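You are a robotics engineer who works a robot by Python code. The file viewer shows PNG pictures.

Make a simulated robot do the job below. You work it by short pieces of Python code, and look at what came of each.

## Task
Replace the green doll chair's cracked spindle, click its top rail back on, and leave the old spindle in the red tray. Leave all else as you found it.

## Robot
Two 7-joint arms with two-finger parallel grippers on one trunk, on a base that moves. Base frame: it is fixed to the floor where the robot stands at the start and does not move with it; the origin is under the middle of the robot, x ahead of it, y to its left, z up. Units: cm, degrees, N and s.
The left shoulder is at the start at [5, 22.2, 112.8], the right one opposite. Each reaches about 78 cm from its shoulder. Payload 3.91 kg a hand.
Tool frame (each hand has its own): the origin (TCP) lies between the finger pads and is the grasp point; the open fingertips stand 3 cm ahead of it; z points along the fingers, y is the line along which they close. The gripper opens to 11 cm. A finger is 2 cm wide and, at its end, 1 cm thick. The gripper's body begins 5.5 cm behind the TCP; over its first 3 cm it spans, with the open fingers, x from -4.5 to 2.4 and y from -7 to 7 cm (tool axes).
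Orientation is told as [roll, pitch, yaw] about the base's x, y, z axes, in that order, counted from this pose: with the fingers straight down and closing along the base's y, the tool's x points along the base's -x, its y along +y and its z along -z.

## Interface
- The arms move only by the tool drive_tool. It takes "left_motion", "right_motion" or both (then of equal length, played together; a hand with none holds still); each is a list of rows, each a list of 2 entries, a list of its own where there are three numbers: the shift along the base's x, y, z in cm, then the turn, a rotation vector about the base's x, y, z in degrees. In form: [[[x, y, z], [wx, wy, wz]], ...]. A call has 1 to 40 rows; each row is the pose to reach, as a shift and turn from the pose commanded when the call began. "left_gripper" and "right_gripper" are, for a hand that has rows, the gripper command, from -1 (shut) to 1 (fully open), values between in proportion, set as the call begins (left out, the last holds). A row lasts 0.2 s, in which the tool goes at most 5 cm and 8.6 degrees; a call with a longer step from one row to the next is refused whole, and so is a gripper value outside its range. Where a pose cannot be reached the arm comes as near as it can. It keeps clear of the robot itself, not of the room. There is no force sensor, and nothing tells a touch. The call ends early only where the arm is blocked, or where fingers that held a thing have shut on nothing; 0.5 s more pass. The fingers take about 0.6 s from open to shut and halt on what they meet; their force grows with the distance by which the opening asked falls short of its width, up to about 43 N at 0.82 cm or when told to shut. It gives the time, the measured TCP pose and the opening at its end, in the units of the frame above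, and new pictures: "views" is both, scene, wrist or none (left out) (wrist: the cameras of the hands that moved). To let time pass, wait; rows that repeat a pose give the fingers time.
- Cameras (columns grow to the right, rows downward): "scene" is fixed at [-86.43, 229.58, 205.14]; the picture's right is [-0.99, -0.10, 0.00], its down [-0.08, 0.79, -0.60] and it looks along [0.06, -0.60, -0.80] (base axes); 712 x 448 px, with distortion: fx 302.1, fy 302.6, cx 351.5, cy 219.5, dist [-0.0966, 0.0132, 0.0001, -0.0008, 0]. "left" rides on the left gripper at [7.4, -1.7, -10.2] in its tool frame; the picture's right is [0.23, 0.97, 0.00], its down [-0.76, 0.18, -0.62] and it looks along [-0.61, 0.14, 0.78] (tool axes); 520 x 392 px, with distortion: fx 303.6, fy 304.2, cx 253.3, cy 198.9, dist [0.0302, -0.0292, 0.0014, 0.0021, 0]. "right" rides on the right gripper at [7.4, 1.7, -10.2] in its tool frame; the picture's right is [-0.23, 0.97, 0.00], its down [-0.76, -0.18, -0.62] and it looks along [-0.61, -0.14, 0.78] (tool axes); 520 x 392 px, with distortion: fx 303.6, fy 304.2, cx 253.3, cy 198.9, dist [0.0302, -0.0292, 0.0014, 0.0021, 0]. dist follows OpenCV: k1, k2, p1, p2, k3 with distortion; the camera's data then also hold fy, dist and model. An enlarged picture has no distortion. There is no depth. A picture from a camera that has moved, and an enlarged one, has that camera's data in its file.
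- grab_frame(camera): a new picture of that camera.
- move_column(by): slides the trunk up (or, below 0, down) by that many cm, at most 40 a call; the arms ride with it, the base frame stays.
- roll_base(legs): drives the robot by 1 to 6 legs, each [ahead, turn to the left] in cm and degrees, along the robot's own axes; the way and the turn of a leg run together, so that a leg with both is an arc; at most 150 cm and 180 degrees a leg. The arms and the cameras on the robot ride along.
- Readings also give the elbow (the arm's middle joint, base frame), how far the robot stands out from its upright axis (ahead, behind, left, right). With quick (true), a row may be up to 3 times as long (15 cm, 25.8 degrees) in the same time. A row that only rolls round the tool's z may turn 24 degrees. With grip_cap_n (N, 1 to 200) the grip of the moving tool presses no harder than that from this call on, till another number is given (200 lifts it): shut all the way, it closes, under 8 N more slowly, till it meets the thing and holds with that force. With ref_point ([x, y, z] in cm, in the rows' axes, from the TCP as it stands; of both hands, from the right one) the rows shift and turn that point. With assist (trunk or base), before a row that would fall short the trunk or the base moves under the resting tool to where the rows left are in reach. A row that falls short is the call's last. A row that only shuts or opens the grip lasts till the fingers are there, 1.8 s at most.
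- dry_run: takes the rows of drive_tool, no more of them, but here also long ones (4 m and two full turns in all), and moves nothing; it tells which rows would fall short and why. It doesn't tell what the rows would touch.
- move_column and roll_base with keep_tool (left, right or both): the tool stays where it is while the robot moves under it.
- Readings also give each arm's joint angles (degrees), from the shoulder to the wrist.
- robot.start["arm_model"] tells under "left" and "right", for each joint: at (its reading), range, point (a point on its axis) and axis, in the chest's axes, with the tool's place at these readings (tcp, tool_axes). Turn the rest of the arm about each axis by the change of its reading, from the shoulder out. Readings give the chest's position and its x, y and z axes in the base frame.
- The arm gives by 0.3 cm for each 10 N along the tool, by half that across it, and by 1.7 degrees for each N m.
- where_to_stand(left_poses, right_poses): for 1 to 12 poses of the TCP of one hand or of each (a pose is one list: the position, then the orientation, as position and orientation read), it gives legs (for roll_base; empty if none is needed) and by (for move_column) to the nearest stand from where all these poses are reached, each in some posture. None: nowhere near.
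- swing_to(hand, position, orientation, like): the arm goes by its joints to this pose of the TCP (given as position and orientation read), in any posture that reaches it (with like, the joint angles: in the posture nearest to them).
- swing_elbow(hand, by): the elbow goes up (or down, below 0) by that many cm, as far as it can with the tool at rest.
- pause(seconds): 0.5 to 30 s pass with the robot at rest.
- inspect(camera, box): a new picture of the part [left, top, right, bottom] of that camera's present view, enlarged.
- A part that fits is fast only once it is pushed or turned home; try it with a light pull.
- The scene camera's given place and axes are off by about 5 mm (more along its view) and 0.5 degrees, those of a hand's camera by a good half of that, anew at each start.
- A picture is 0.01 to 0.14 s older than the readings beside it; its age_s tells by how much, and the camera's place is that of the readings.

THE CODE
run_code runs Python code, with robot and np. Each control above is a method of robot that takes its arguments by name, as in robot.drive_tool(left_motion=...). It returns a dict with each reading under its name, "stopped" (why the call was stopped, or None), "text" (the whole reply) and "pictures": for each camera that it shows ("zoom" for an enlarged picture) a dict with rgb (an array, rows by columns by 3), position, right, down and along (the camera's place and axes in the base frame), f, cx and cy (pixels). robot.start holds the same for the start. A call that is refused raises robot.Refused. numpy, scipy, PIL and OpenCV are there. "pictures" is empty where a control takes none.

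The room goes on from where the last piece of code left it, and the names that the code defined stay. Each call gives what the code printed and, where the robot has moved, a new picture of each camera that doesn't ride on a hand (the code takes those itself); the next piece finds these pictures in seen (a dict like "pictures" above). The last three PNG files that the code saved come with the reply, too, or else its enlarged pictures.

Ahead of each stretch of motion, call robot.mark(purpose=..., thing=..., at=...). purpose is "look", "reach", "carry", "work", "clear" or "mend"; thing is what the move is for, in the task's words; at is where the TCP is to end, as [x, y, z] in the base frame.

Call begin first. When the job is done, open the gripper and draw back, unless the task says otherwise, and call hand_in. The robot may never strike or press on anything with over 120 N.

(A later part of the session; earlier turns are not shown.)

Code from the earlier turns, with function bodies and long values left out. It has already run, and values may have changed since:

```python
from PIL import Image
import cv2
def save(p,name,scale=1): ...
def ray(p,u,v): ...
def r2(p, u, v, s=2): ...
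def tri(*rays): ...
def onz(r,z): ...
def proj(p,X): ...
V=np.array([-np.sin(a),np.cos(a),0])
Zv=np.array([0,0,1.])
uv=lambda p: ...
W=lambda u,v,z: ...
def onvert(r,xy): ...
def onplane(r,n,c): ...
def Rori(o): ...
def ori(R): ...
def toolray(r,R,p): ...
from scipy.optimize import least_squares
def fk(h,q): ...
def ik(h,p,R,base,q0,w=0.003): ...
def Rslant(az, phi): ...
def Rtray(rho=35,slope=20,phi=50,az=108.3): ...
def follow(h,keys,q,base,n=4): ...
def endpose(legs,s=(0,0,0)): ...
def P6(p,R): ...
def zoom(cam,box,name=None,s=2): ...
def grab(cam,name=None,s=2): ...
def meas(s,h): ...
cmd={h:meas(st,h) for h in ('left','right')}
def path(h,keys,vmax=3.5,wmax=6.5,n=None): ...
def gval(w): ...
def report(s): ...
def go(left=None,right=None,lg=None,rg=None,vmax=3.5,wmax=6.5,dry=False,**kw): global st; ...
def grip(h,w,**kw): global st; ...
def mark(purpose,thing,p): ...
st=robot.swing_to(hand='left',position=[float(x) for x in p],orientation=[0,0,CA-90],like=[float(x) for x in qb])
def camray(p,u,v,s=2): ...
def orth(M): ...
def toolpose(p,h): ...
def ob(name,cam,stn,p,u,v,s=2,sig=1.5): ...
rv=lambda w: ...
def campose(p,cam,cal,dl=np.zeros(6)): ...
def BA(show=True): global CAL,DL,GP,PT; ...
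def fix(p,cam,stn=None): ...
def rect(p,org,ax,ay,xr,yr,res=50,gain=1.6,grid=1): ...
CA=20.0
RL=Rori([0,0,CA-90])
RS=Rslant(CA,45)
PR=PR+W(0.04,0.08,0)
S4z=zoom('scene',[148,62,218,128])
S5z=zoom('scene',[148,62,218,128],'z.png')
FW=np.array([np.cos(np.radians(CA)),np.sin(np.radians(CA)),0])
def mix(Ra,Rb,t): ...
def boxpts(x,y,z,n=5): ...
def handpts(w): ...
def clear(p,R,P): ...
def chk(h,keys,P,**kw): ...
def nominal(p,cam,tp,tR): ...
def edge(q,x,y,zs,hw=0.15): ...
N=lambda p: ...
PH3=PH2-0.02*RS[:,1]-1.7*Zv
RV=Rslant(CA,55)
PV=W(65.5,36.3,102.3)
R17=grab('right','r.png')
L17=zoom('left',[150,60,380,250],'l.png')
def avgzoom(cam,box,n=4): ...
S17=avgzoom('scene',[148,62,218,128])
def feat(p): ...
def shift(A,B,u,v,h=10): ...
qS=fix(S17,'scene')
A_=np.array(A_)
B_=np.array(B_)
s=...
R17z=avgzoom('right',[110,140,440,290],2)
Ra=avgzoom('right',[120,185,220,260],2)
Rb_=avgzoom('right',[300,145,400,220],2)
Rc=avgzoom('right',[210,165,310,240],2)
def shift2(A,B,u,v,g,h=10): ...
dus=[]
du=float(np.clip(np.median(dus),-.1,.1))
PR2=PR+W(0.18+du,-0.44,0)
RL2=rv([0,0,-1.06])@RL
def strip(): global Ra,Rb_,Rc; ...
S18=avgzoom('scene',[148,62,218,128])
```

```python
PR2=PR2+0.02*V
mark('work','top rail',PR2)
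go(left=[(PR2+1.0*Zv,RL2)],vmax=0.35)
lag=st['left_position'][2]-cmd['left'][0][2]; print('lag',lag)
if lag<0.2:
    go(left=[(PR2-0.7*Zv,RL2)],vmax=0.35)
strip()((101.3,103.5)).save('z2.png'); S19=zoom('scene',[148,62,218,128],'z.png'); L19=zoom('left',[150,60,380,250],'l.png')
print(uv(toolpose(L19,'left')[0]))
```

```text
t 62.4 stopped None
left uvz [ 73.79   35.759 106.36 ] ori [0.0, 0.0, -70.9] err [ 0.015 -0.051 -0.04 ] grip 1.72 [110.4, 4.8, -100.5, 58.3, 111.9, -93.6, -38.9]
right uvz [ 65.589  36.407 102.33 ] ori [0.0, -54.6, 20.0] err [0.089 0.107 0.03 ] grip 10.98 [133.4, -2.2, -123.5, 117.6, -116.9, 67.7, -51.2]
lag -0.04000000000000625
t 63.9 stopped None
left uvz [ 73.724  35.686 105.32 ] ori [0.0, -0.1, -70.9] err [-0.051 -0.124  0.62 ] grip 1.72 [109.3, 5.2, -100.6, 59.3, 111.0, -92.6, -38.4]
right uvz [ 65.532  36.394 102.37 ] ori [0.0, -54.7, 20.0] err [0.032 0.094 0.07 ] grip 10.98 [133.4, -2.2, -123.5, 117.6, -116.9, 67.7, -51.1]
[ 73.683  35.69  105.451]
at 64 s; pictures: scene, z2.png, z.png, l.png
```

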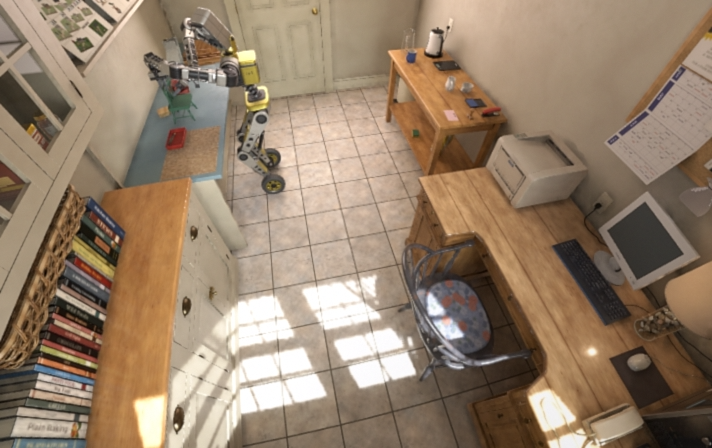

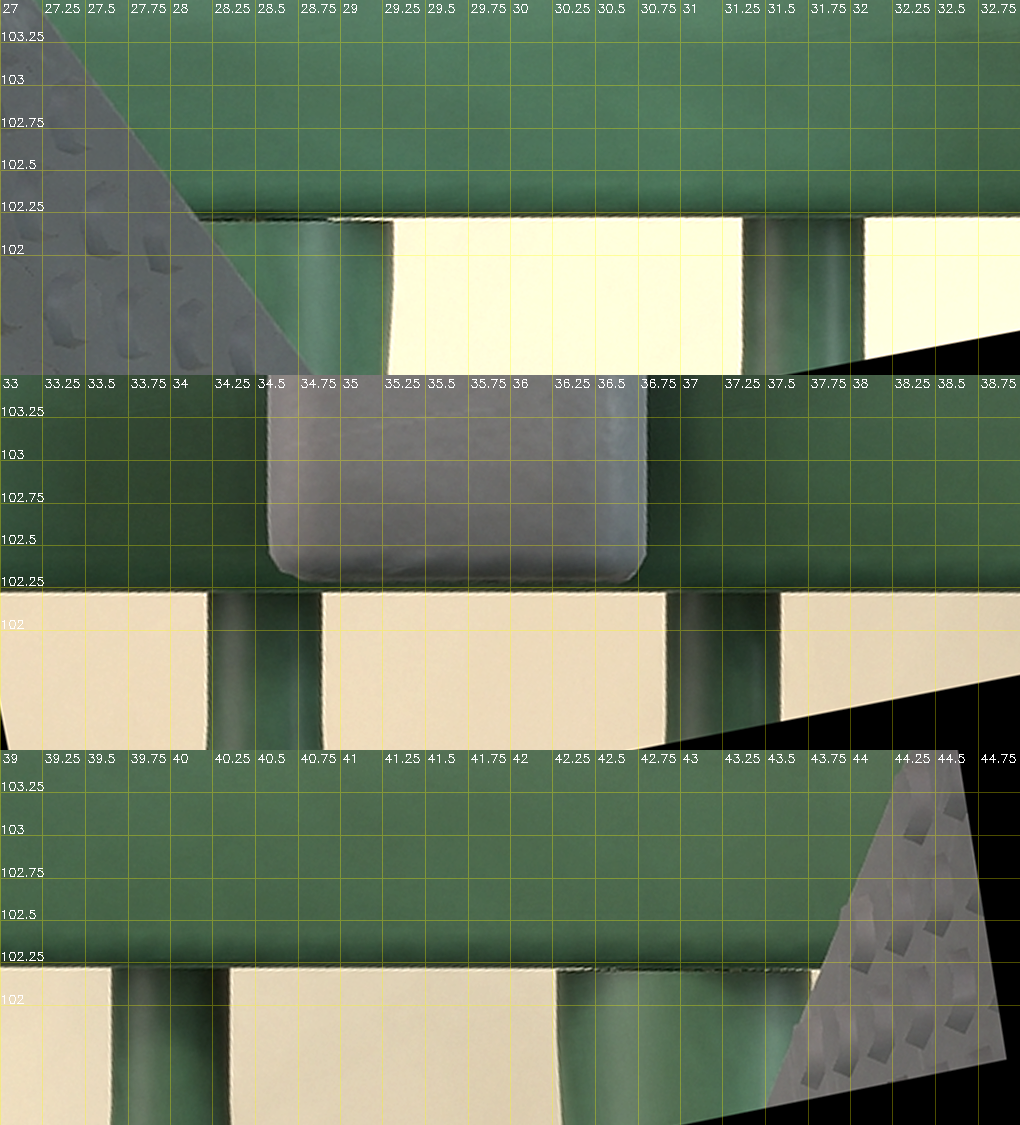

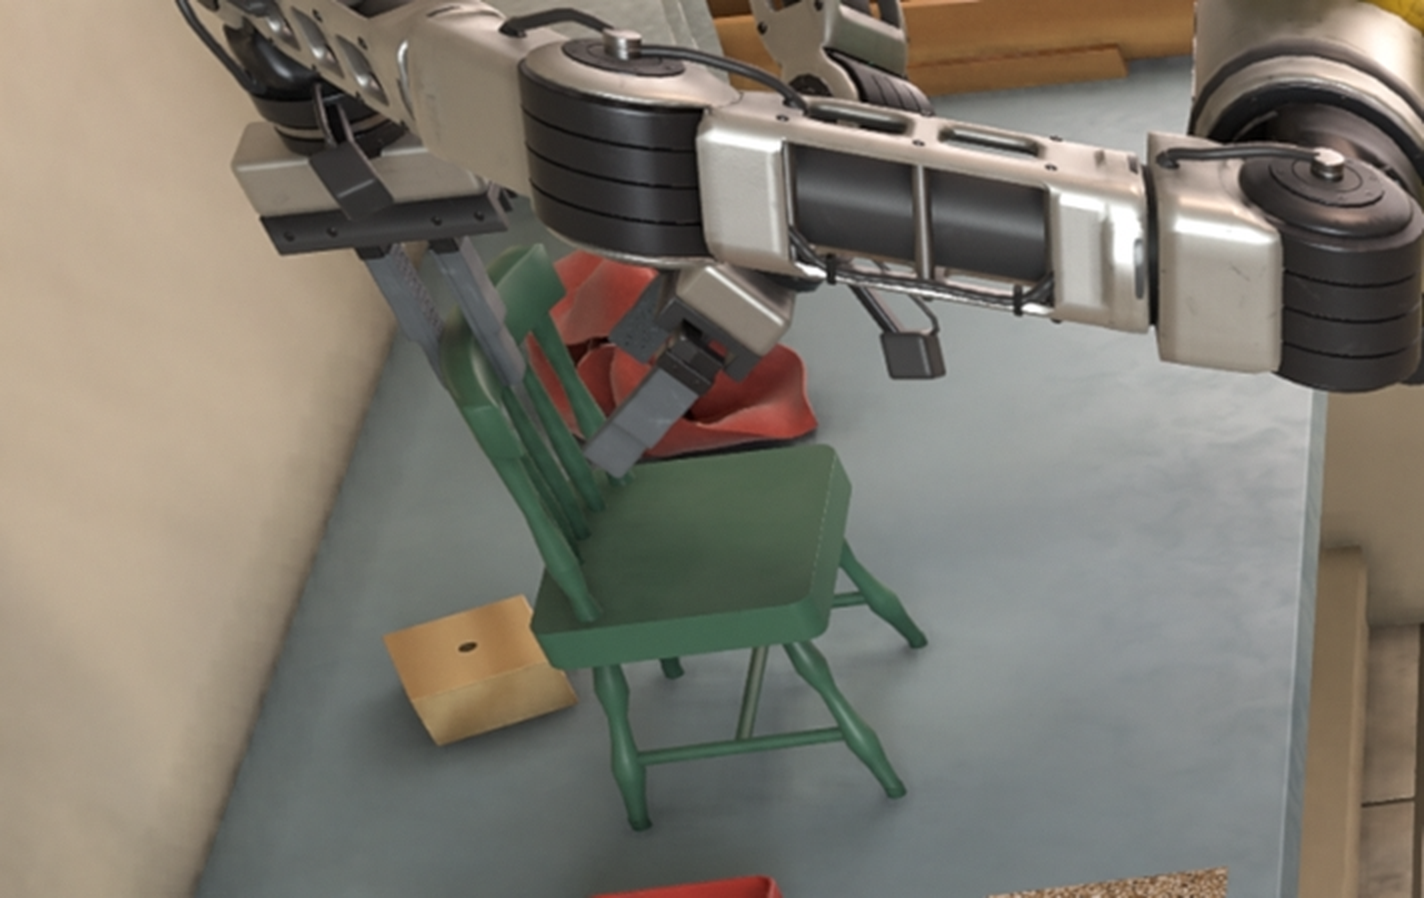

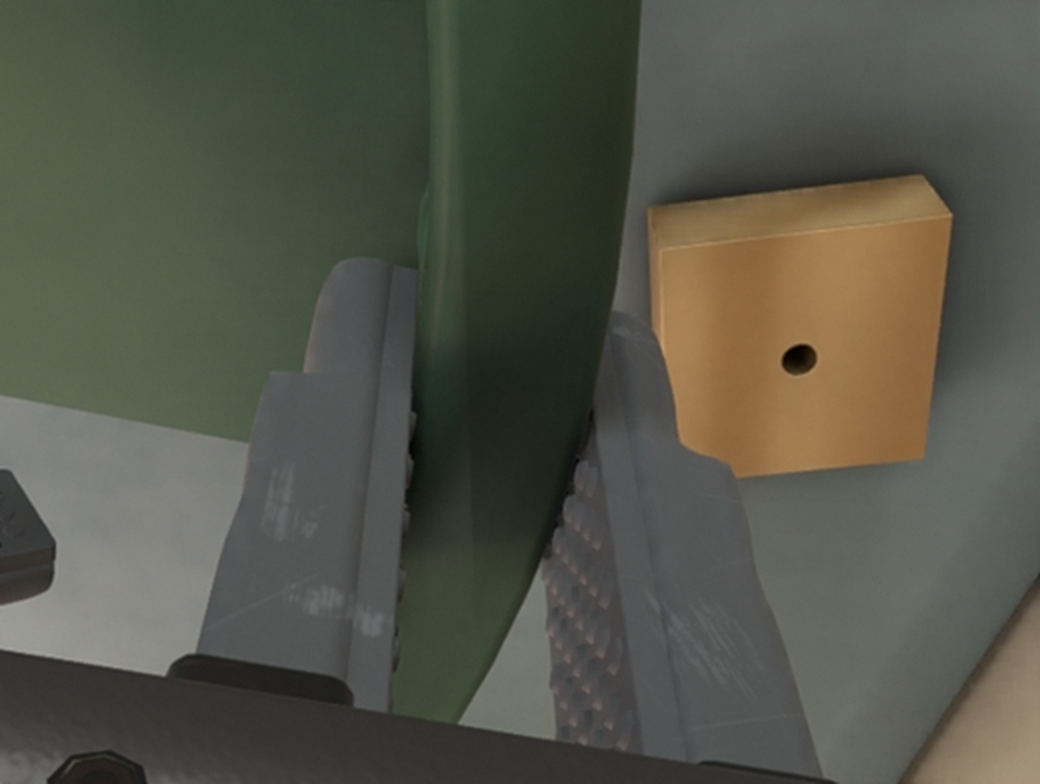

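```python
R19=zoom('right',[90,0,420,260])
mark('work','top rail',PR2+0.5*Zv)
go(left=[(PR2+0.5*Zv,RL2)],vmax=0.35)
strip()((101.3,103.5)).save('z2.png'); S20=zoom('scene',[148,62,218,128],'z.png'); R20=zoom('right',[90,0,420,260],'r.png')
for n,(u,v) in dict(fL=(897,785),fR=(916,637),bL=(640,820),sBL=(548,658)).items(): print(n,shift(S19,S20,u,v)[1:])
```

```text
t 65.2 stopped None
left uvz [ 73.847  35.835 105.67 ] ori [0.3, 0.0, -70.9] err [ 0.072  0.025 -0.23 ] grip 1.72 [109.6, 5.4, -100.3, 59.6, 110.7, -92.8, -38.2]
right uvz [ 65.544  36.401 102.35 ] ori [0.0, -54.6, 20.0] err [0.044 0.101 0.05 ] grip 10.98 [133.5, -2.2, -123.4, 117.7, -116.8, 67.7, -51.2]
fL (array([-2.725,  0.559]), 0.9868140861292033)
fR (array([-2.601,  0.467]), 0.9930806128613735)
bL (array([-3.528,  0.209]), 0.9574248220809336)
sBL (array([-3.52, -2.02]), 0.9842829198833424)
at 65 s; pictures: scene, z2.png, z.png, r.png
```

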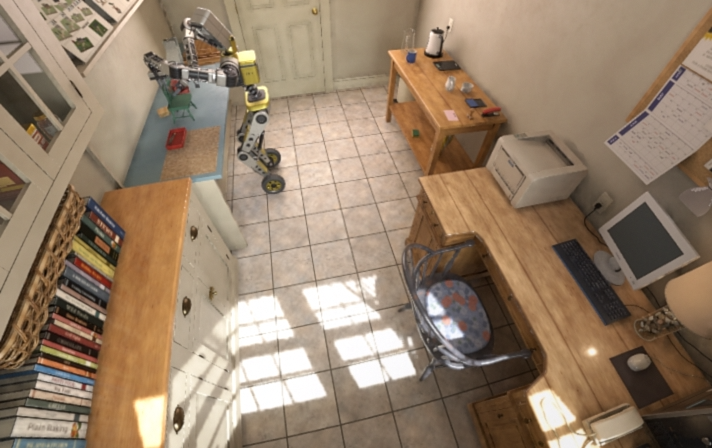

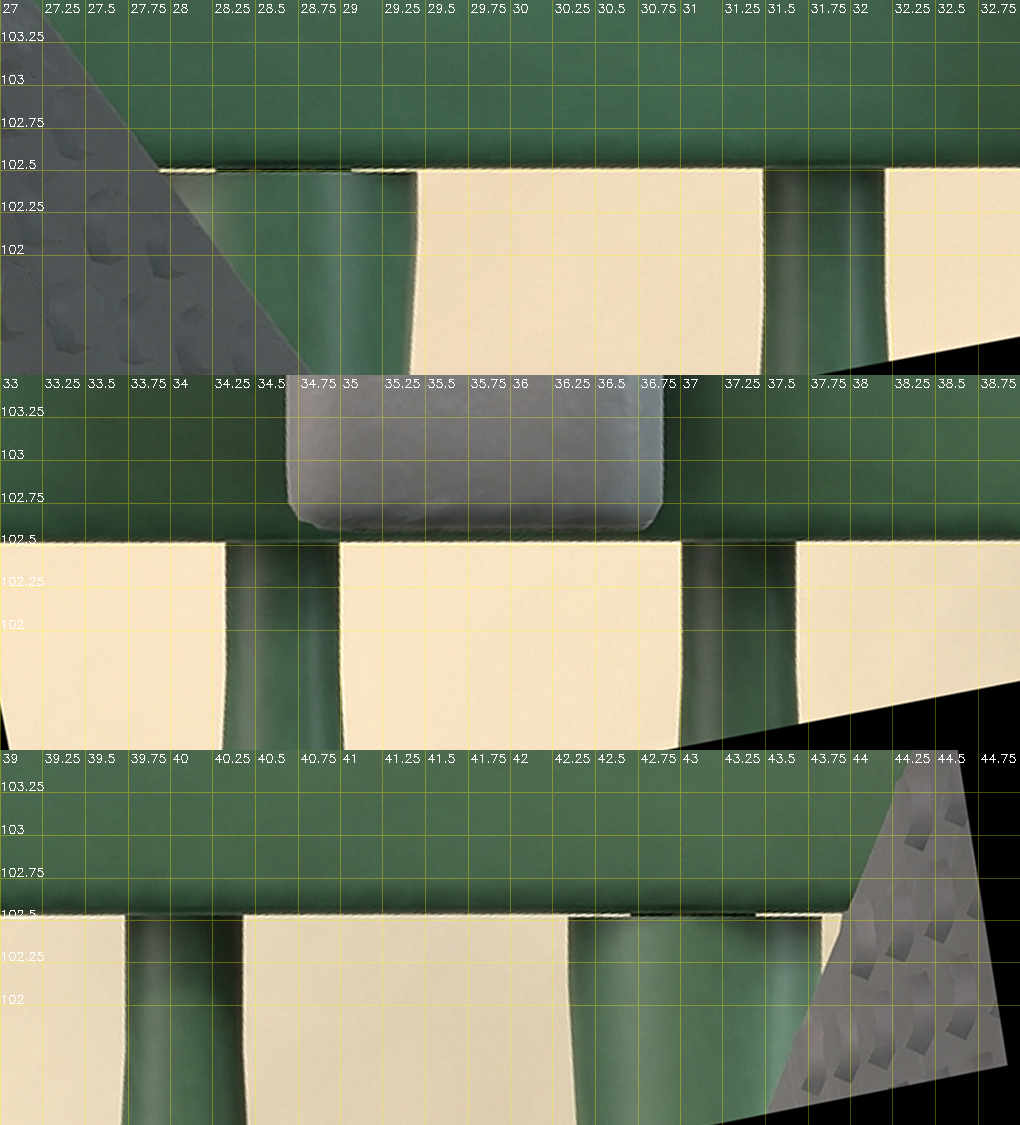

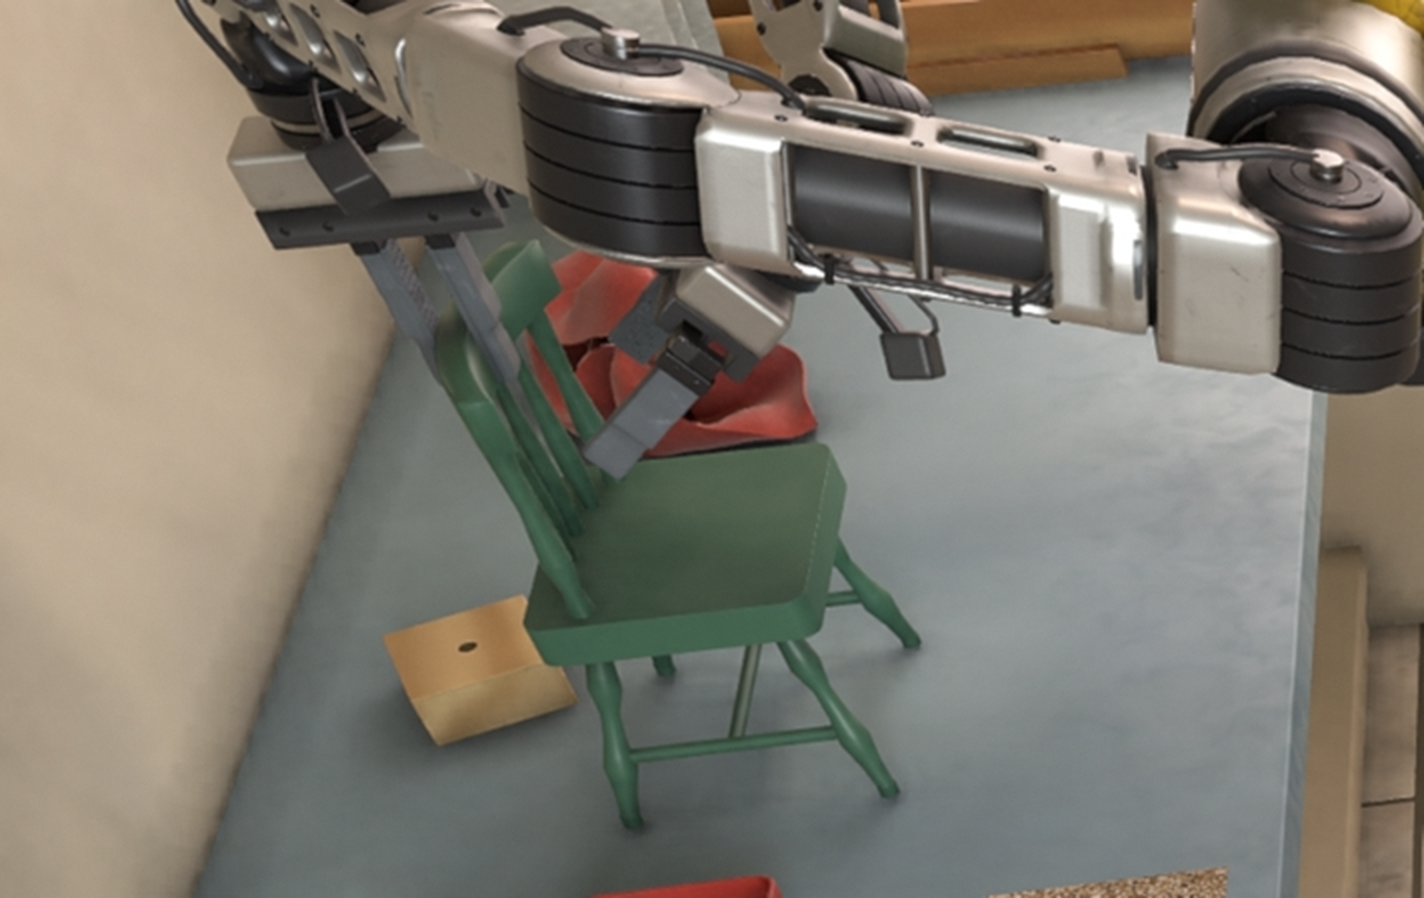

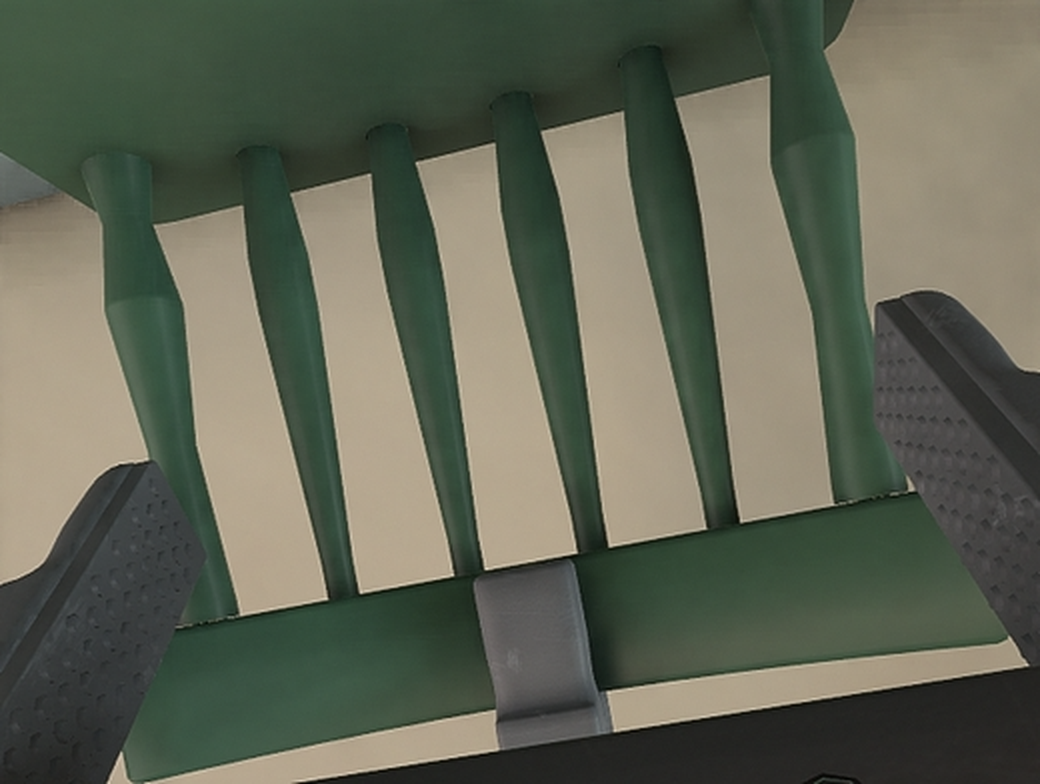

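```python
PD=PR2+W(0.18,0.05,-0.08)
mark('work','top rail',PD)
go(left=[(PD,RL2)],vmax=0.3)
PE=W(63,54,118)
mark('clear','top rail',PE)
grip('left',6)
go(left=[(PD+7*Zv,RL2),(PE,RL2)],right=[(W(57,28,107),Rslant(CA+5,45))],vmax=3)
R21=grab('right','r.png'); S21=zoom('scene',[135,55,235,165],'z.png'); L21=grab('left','l.png')
```

```text
t 66.3 stopped None
left uvz [ 73.977  35.75  105.37 ] ori [0.2, -0.1, -70.9] err [ 0.022 -0.11   0.05 ] grip 1.72 [109.2, 5.2, -100.2, 59.1, 110.5, -92.7, -38.5]
right uvz [ 65.554  36.397 102.34 ] ori [0.0, -54.6, 20.0] err [0.054 0.097 0.04 ] grip 10.98 [133.5, -2.2, -123.5, 117.7, -116.9, 67.7, -51.1]
t 67.2 stopped None
left uvz [ 73.866  35.892 105.22 ] ori [0.2, -0.1, -70.9] err [-0.089  0.032 -0.1  ] grip 6.0 [109.1, 5.2, -100.2, 59.2, 110.4, -92.6, -38.4]
right uvz [ 65.459  36.397 102.39 ] ori [0.0, -54.6, 20.0] err [-0.041  0.097  0.09 ] grip 10.98 [133.5, -2.2, -123.5, 117.7, -116.9, 67.7, -51.1]
t 70.1 stopped None
left uvz [ 63.023  54.097 117.99 ] ori [0.2, -0.1, -70.9] err [ 0.023  0.097 -0.01 ] grip 6.0 [130.1, 40.8, -99.9, 90.6, 120.6, -106.0, -39.7]
right uvz [ 57.105  28.143 107.04 ] ori [0.1, -45.2, 25.0] err [0.105 0.143 0.04 ] grip 10.98 [147.9, 20.5, -117.2, 140.1, -101.5, 63.4, -63.7]
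at 70 s; pictures: scene, r.png, z.png, l.png
```

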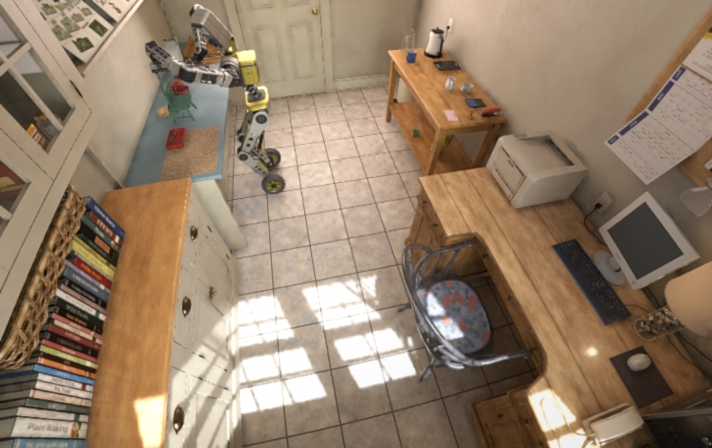

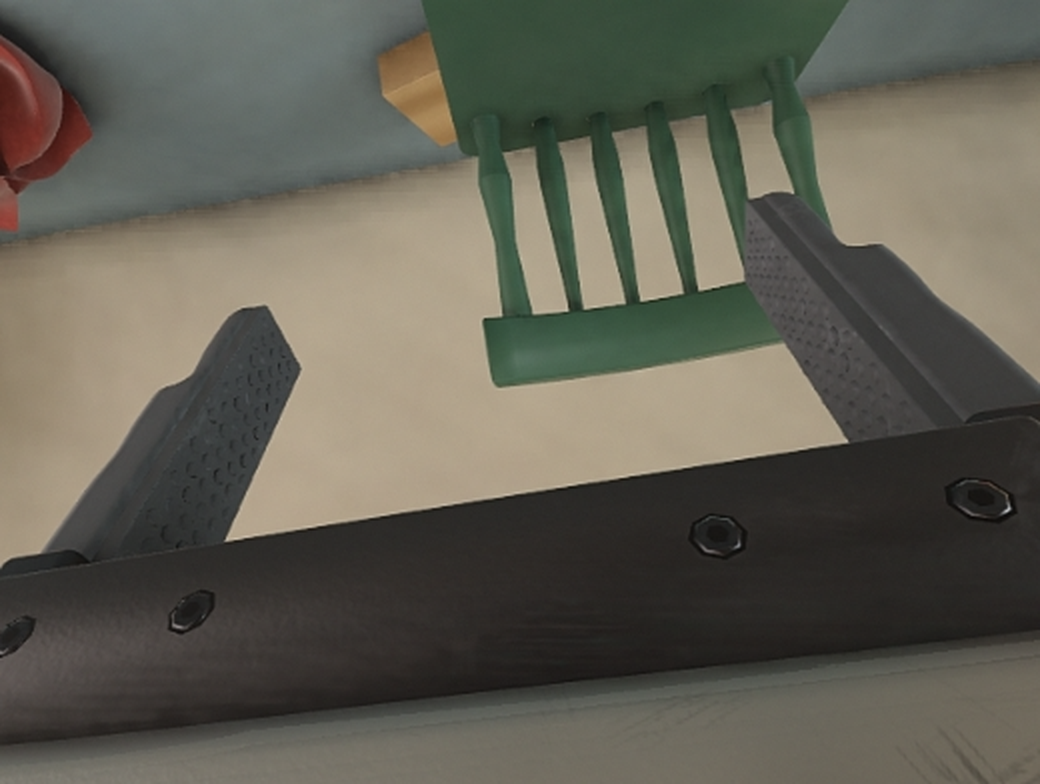

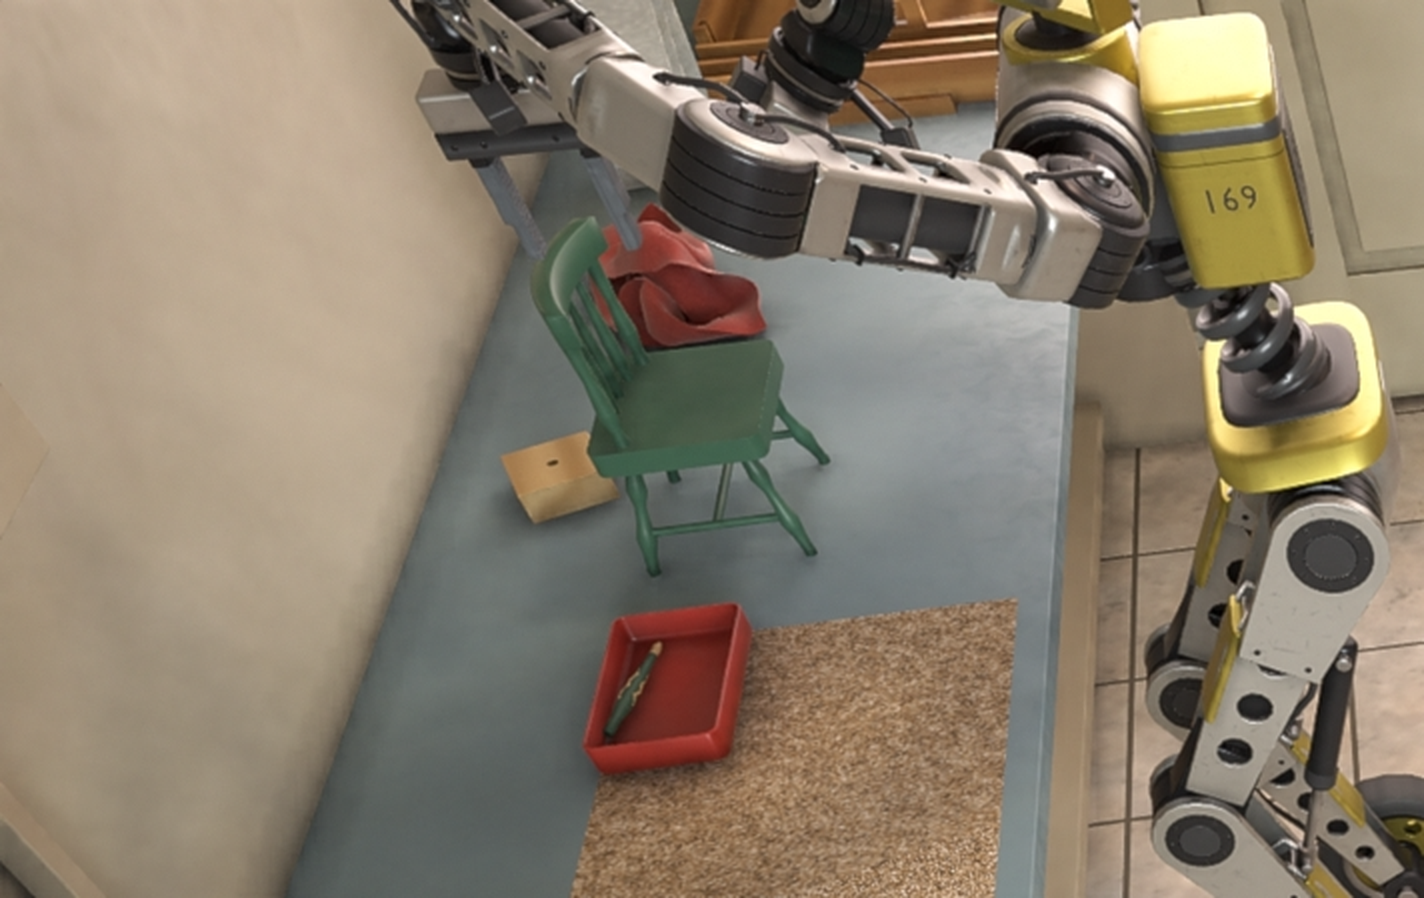

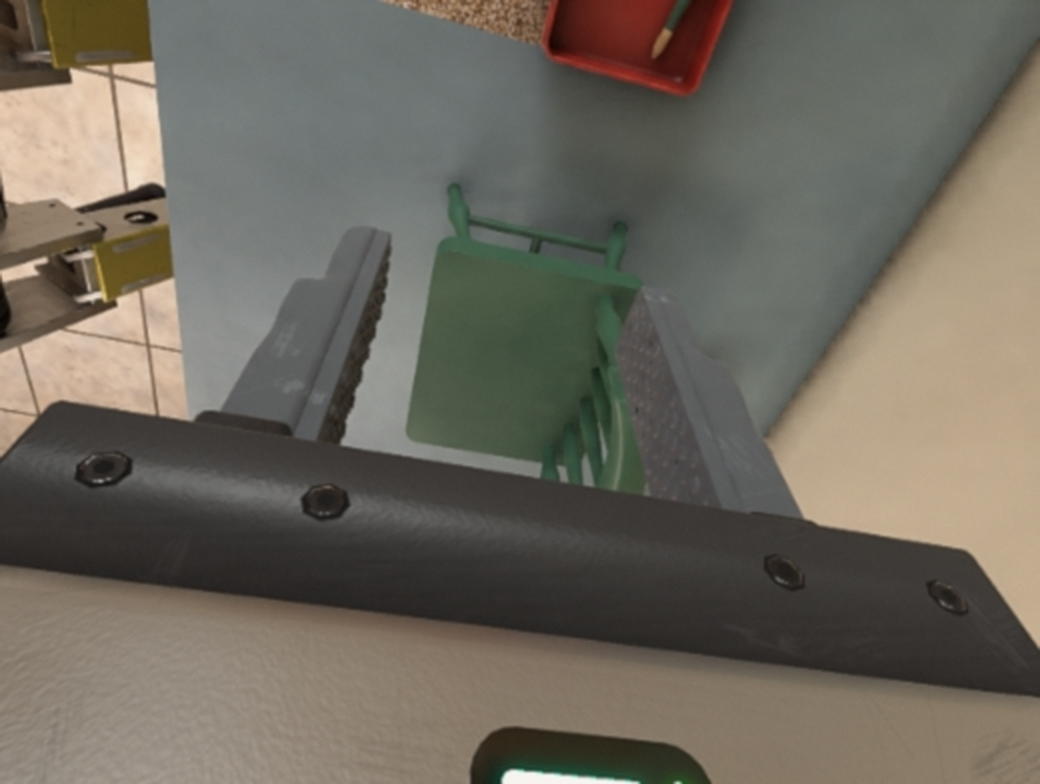

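Request:
hand_in()

```text
Handed in.
```

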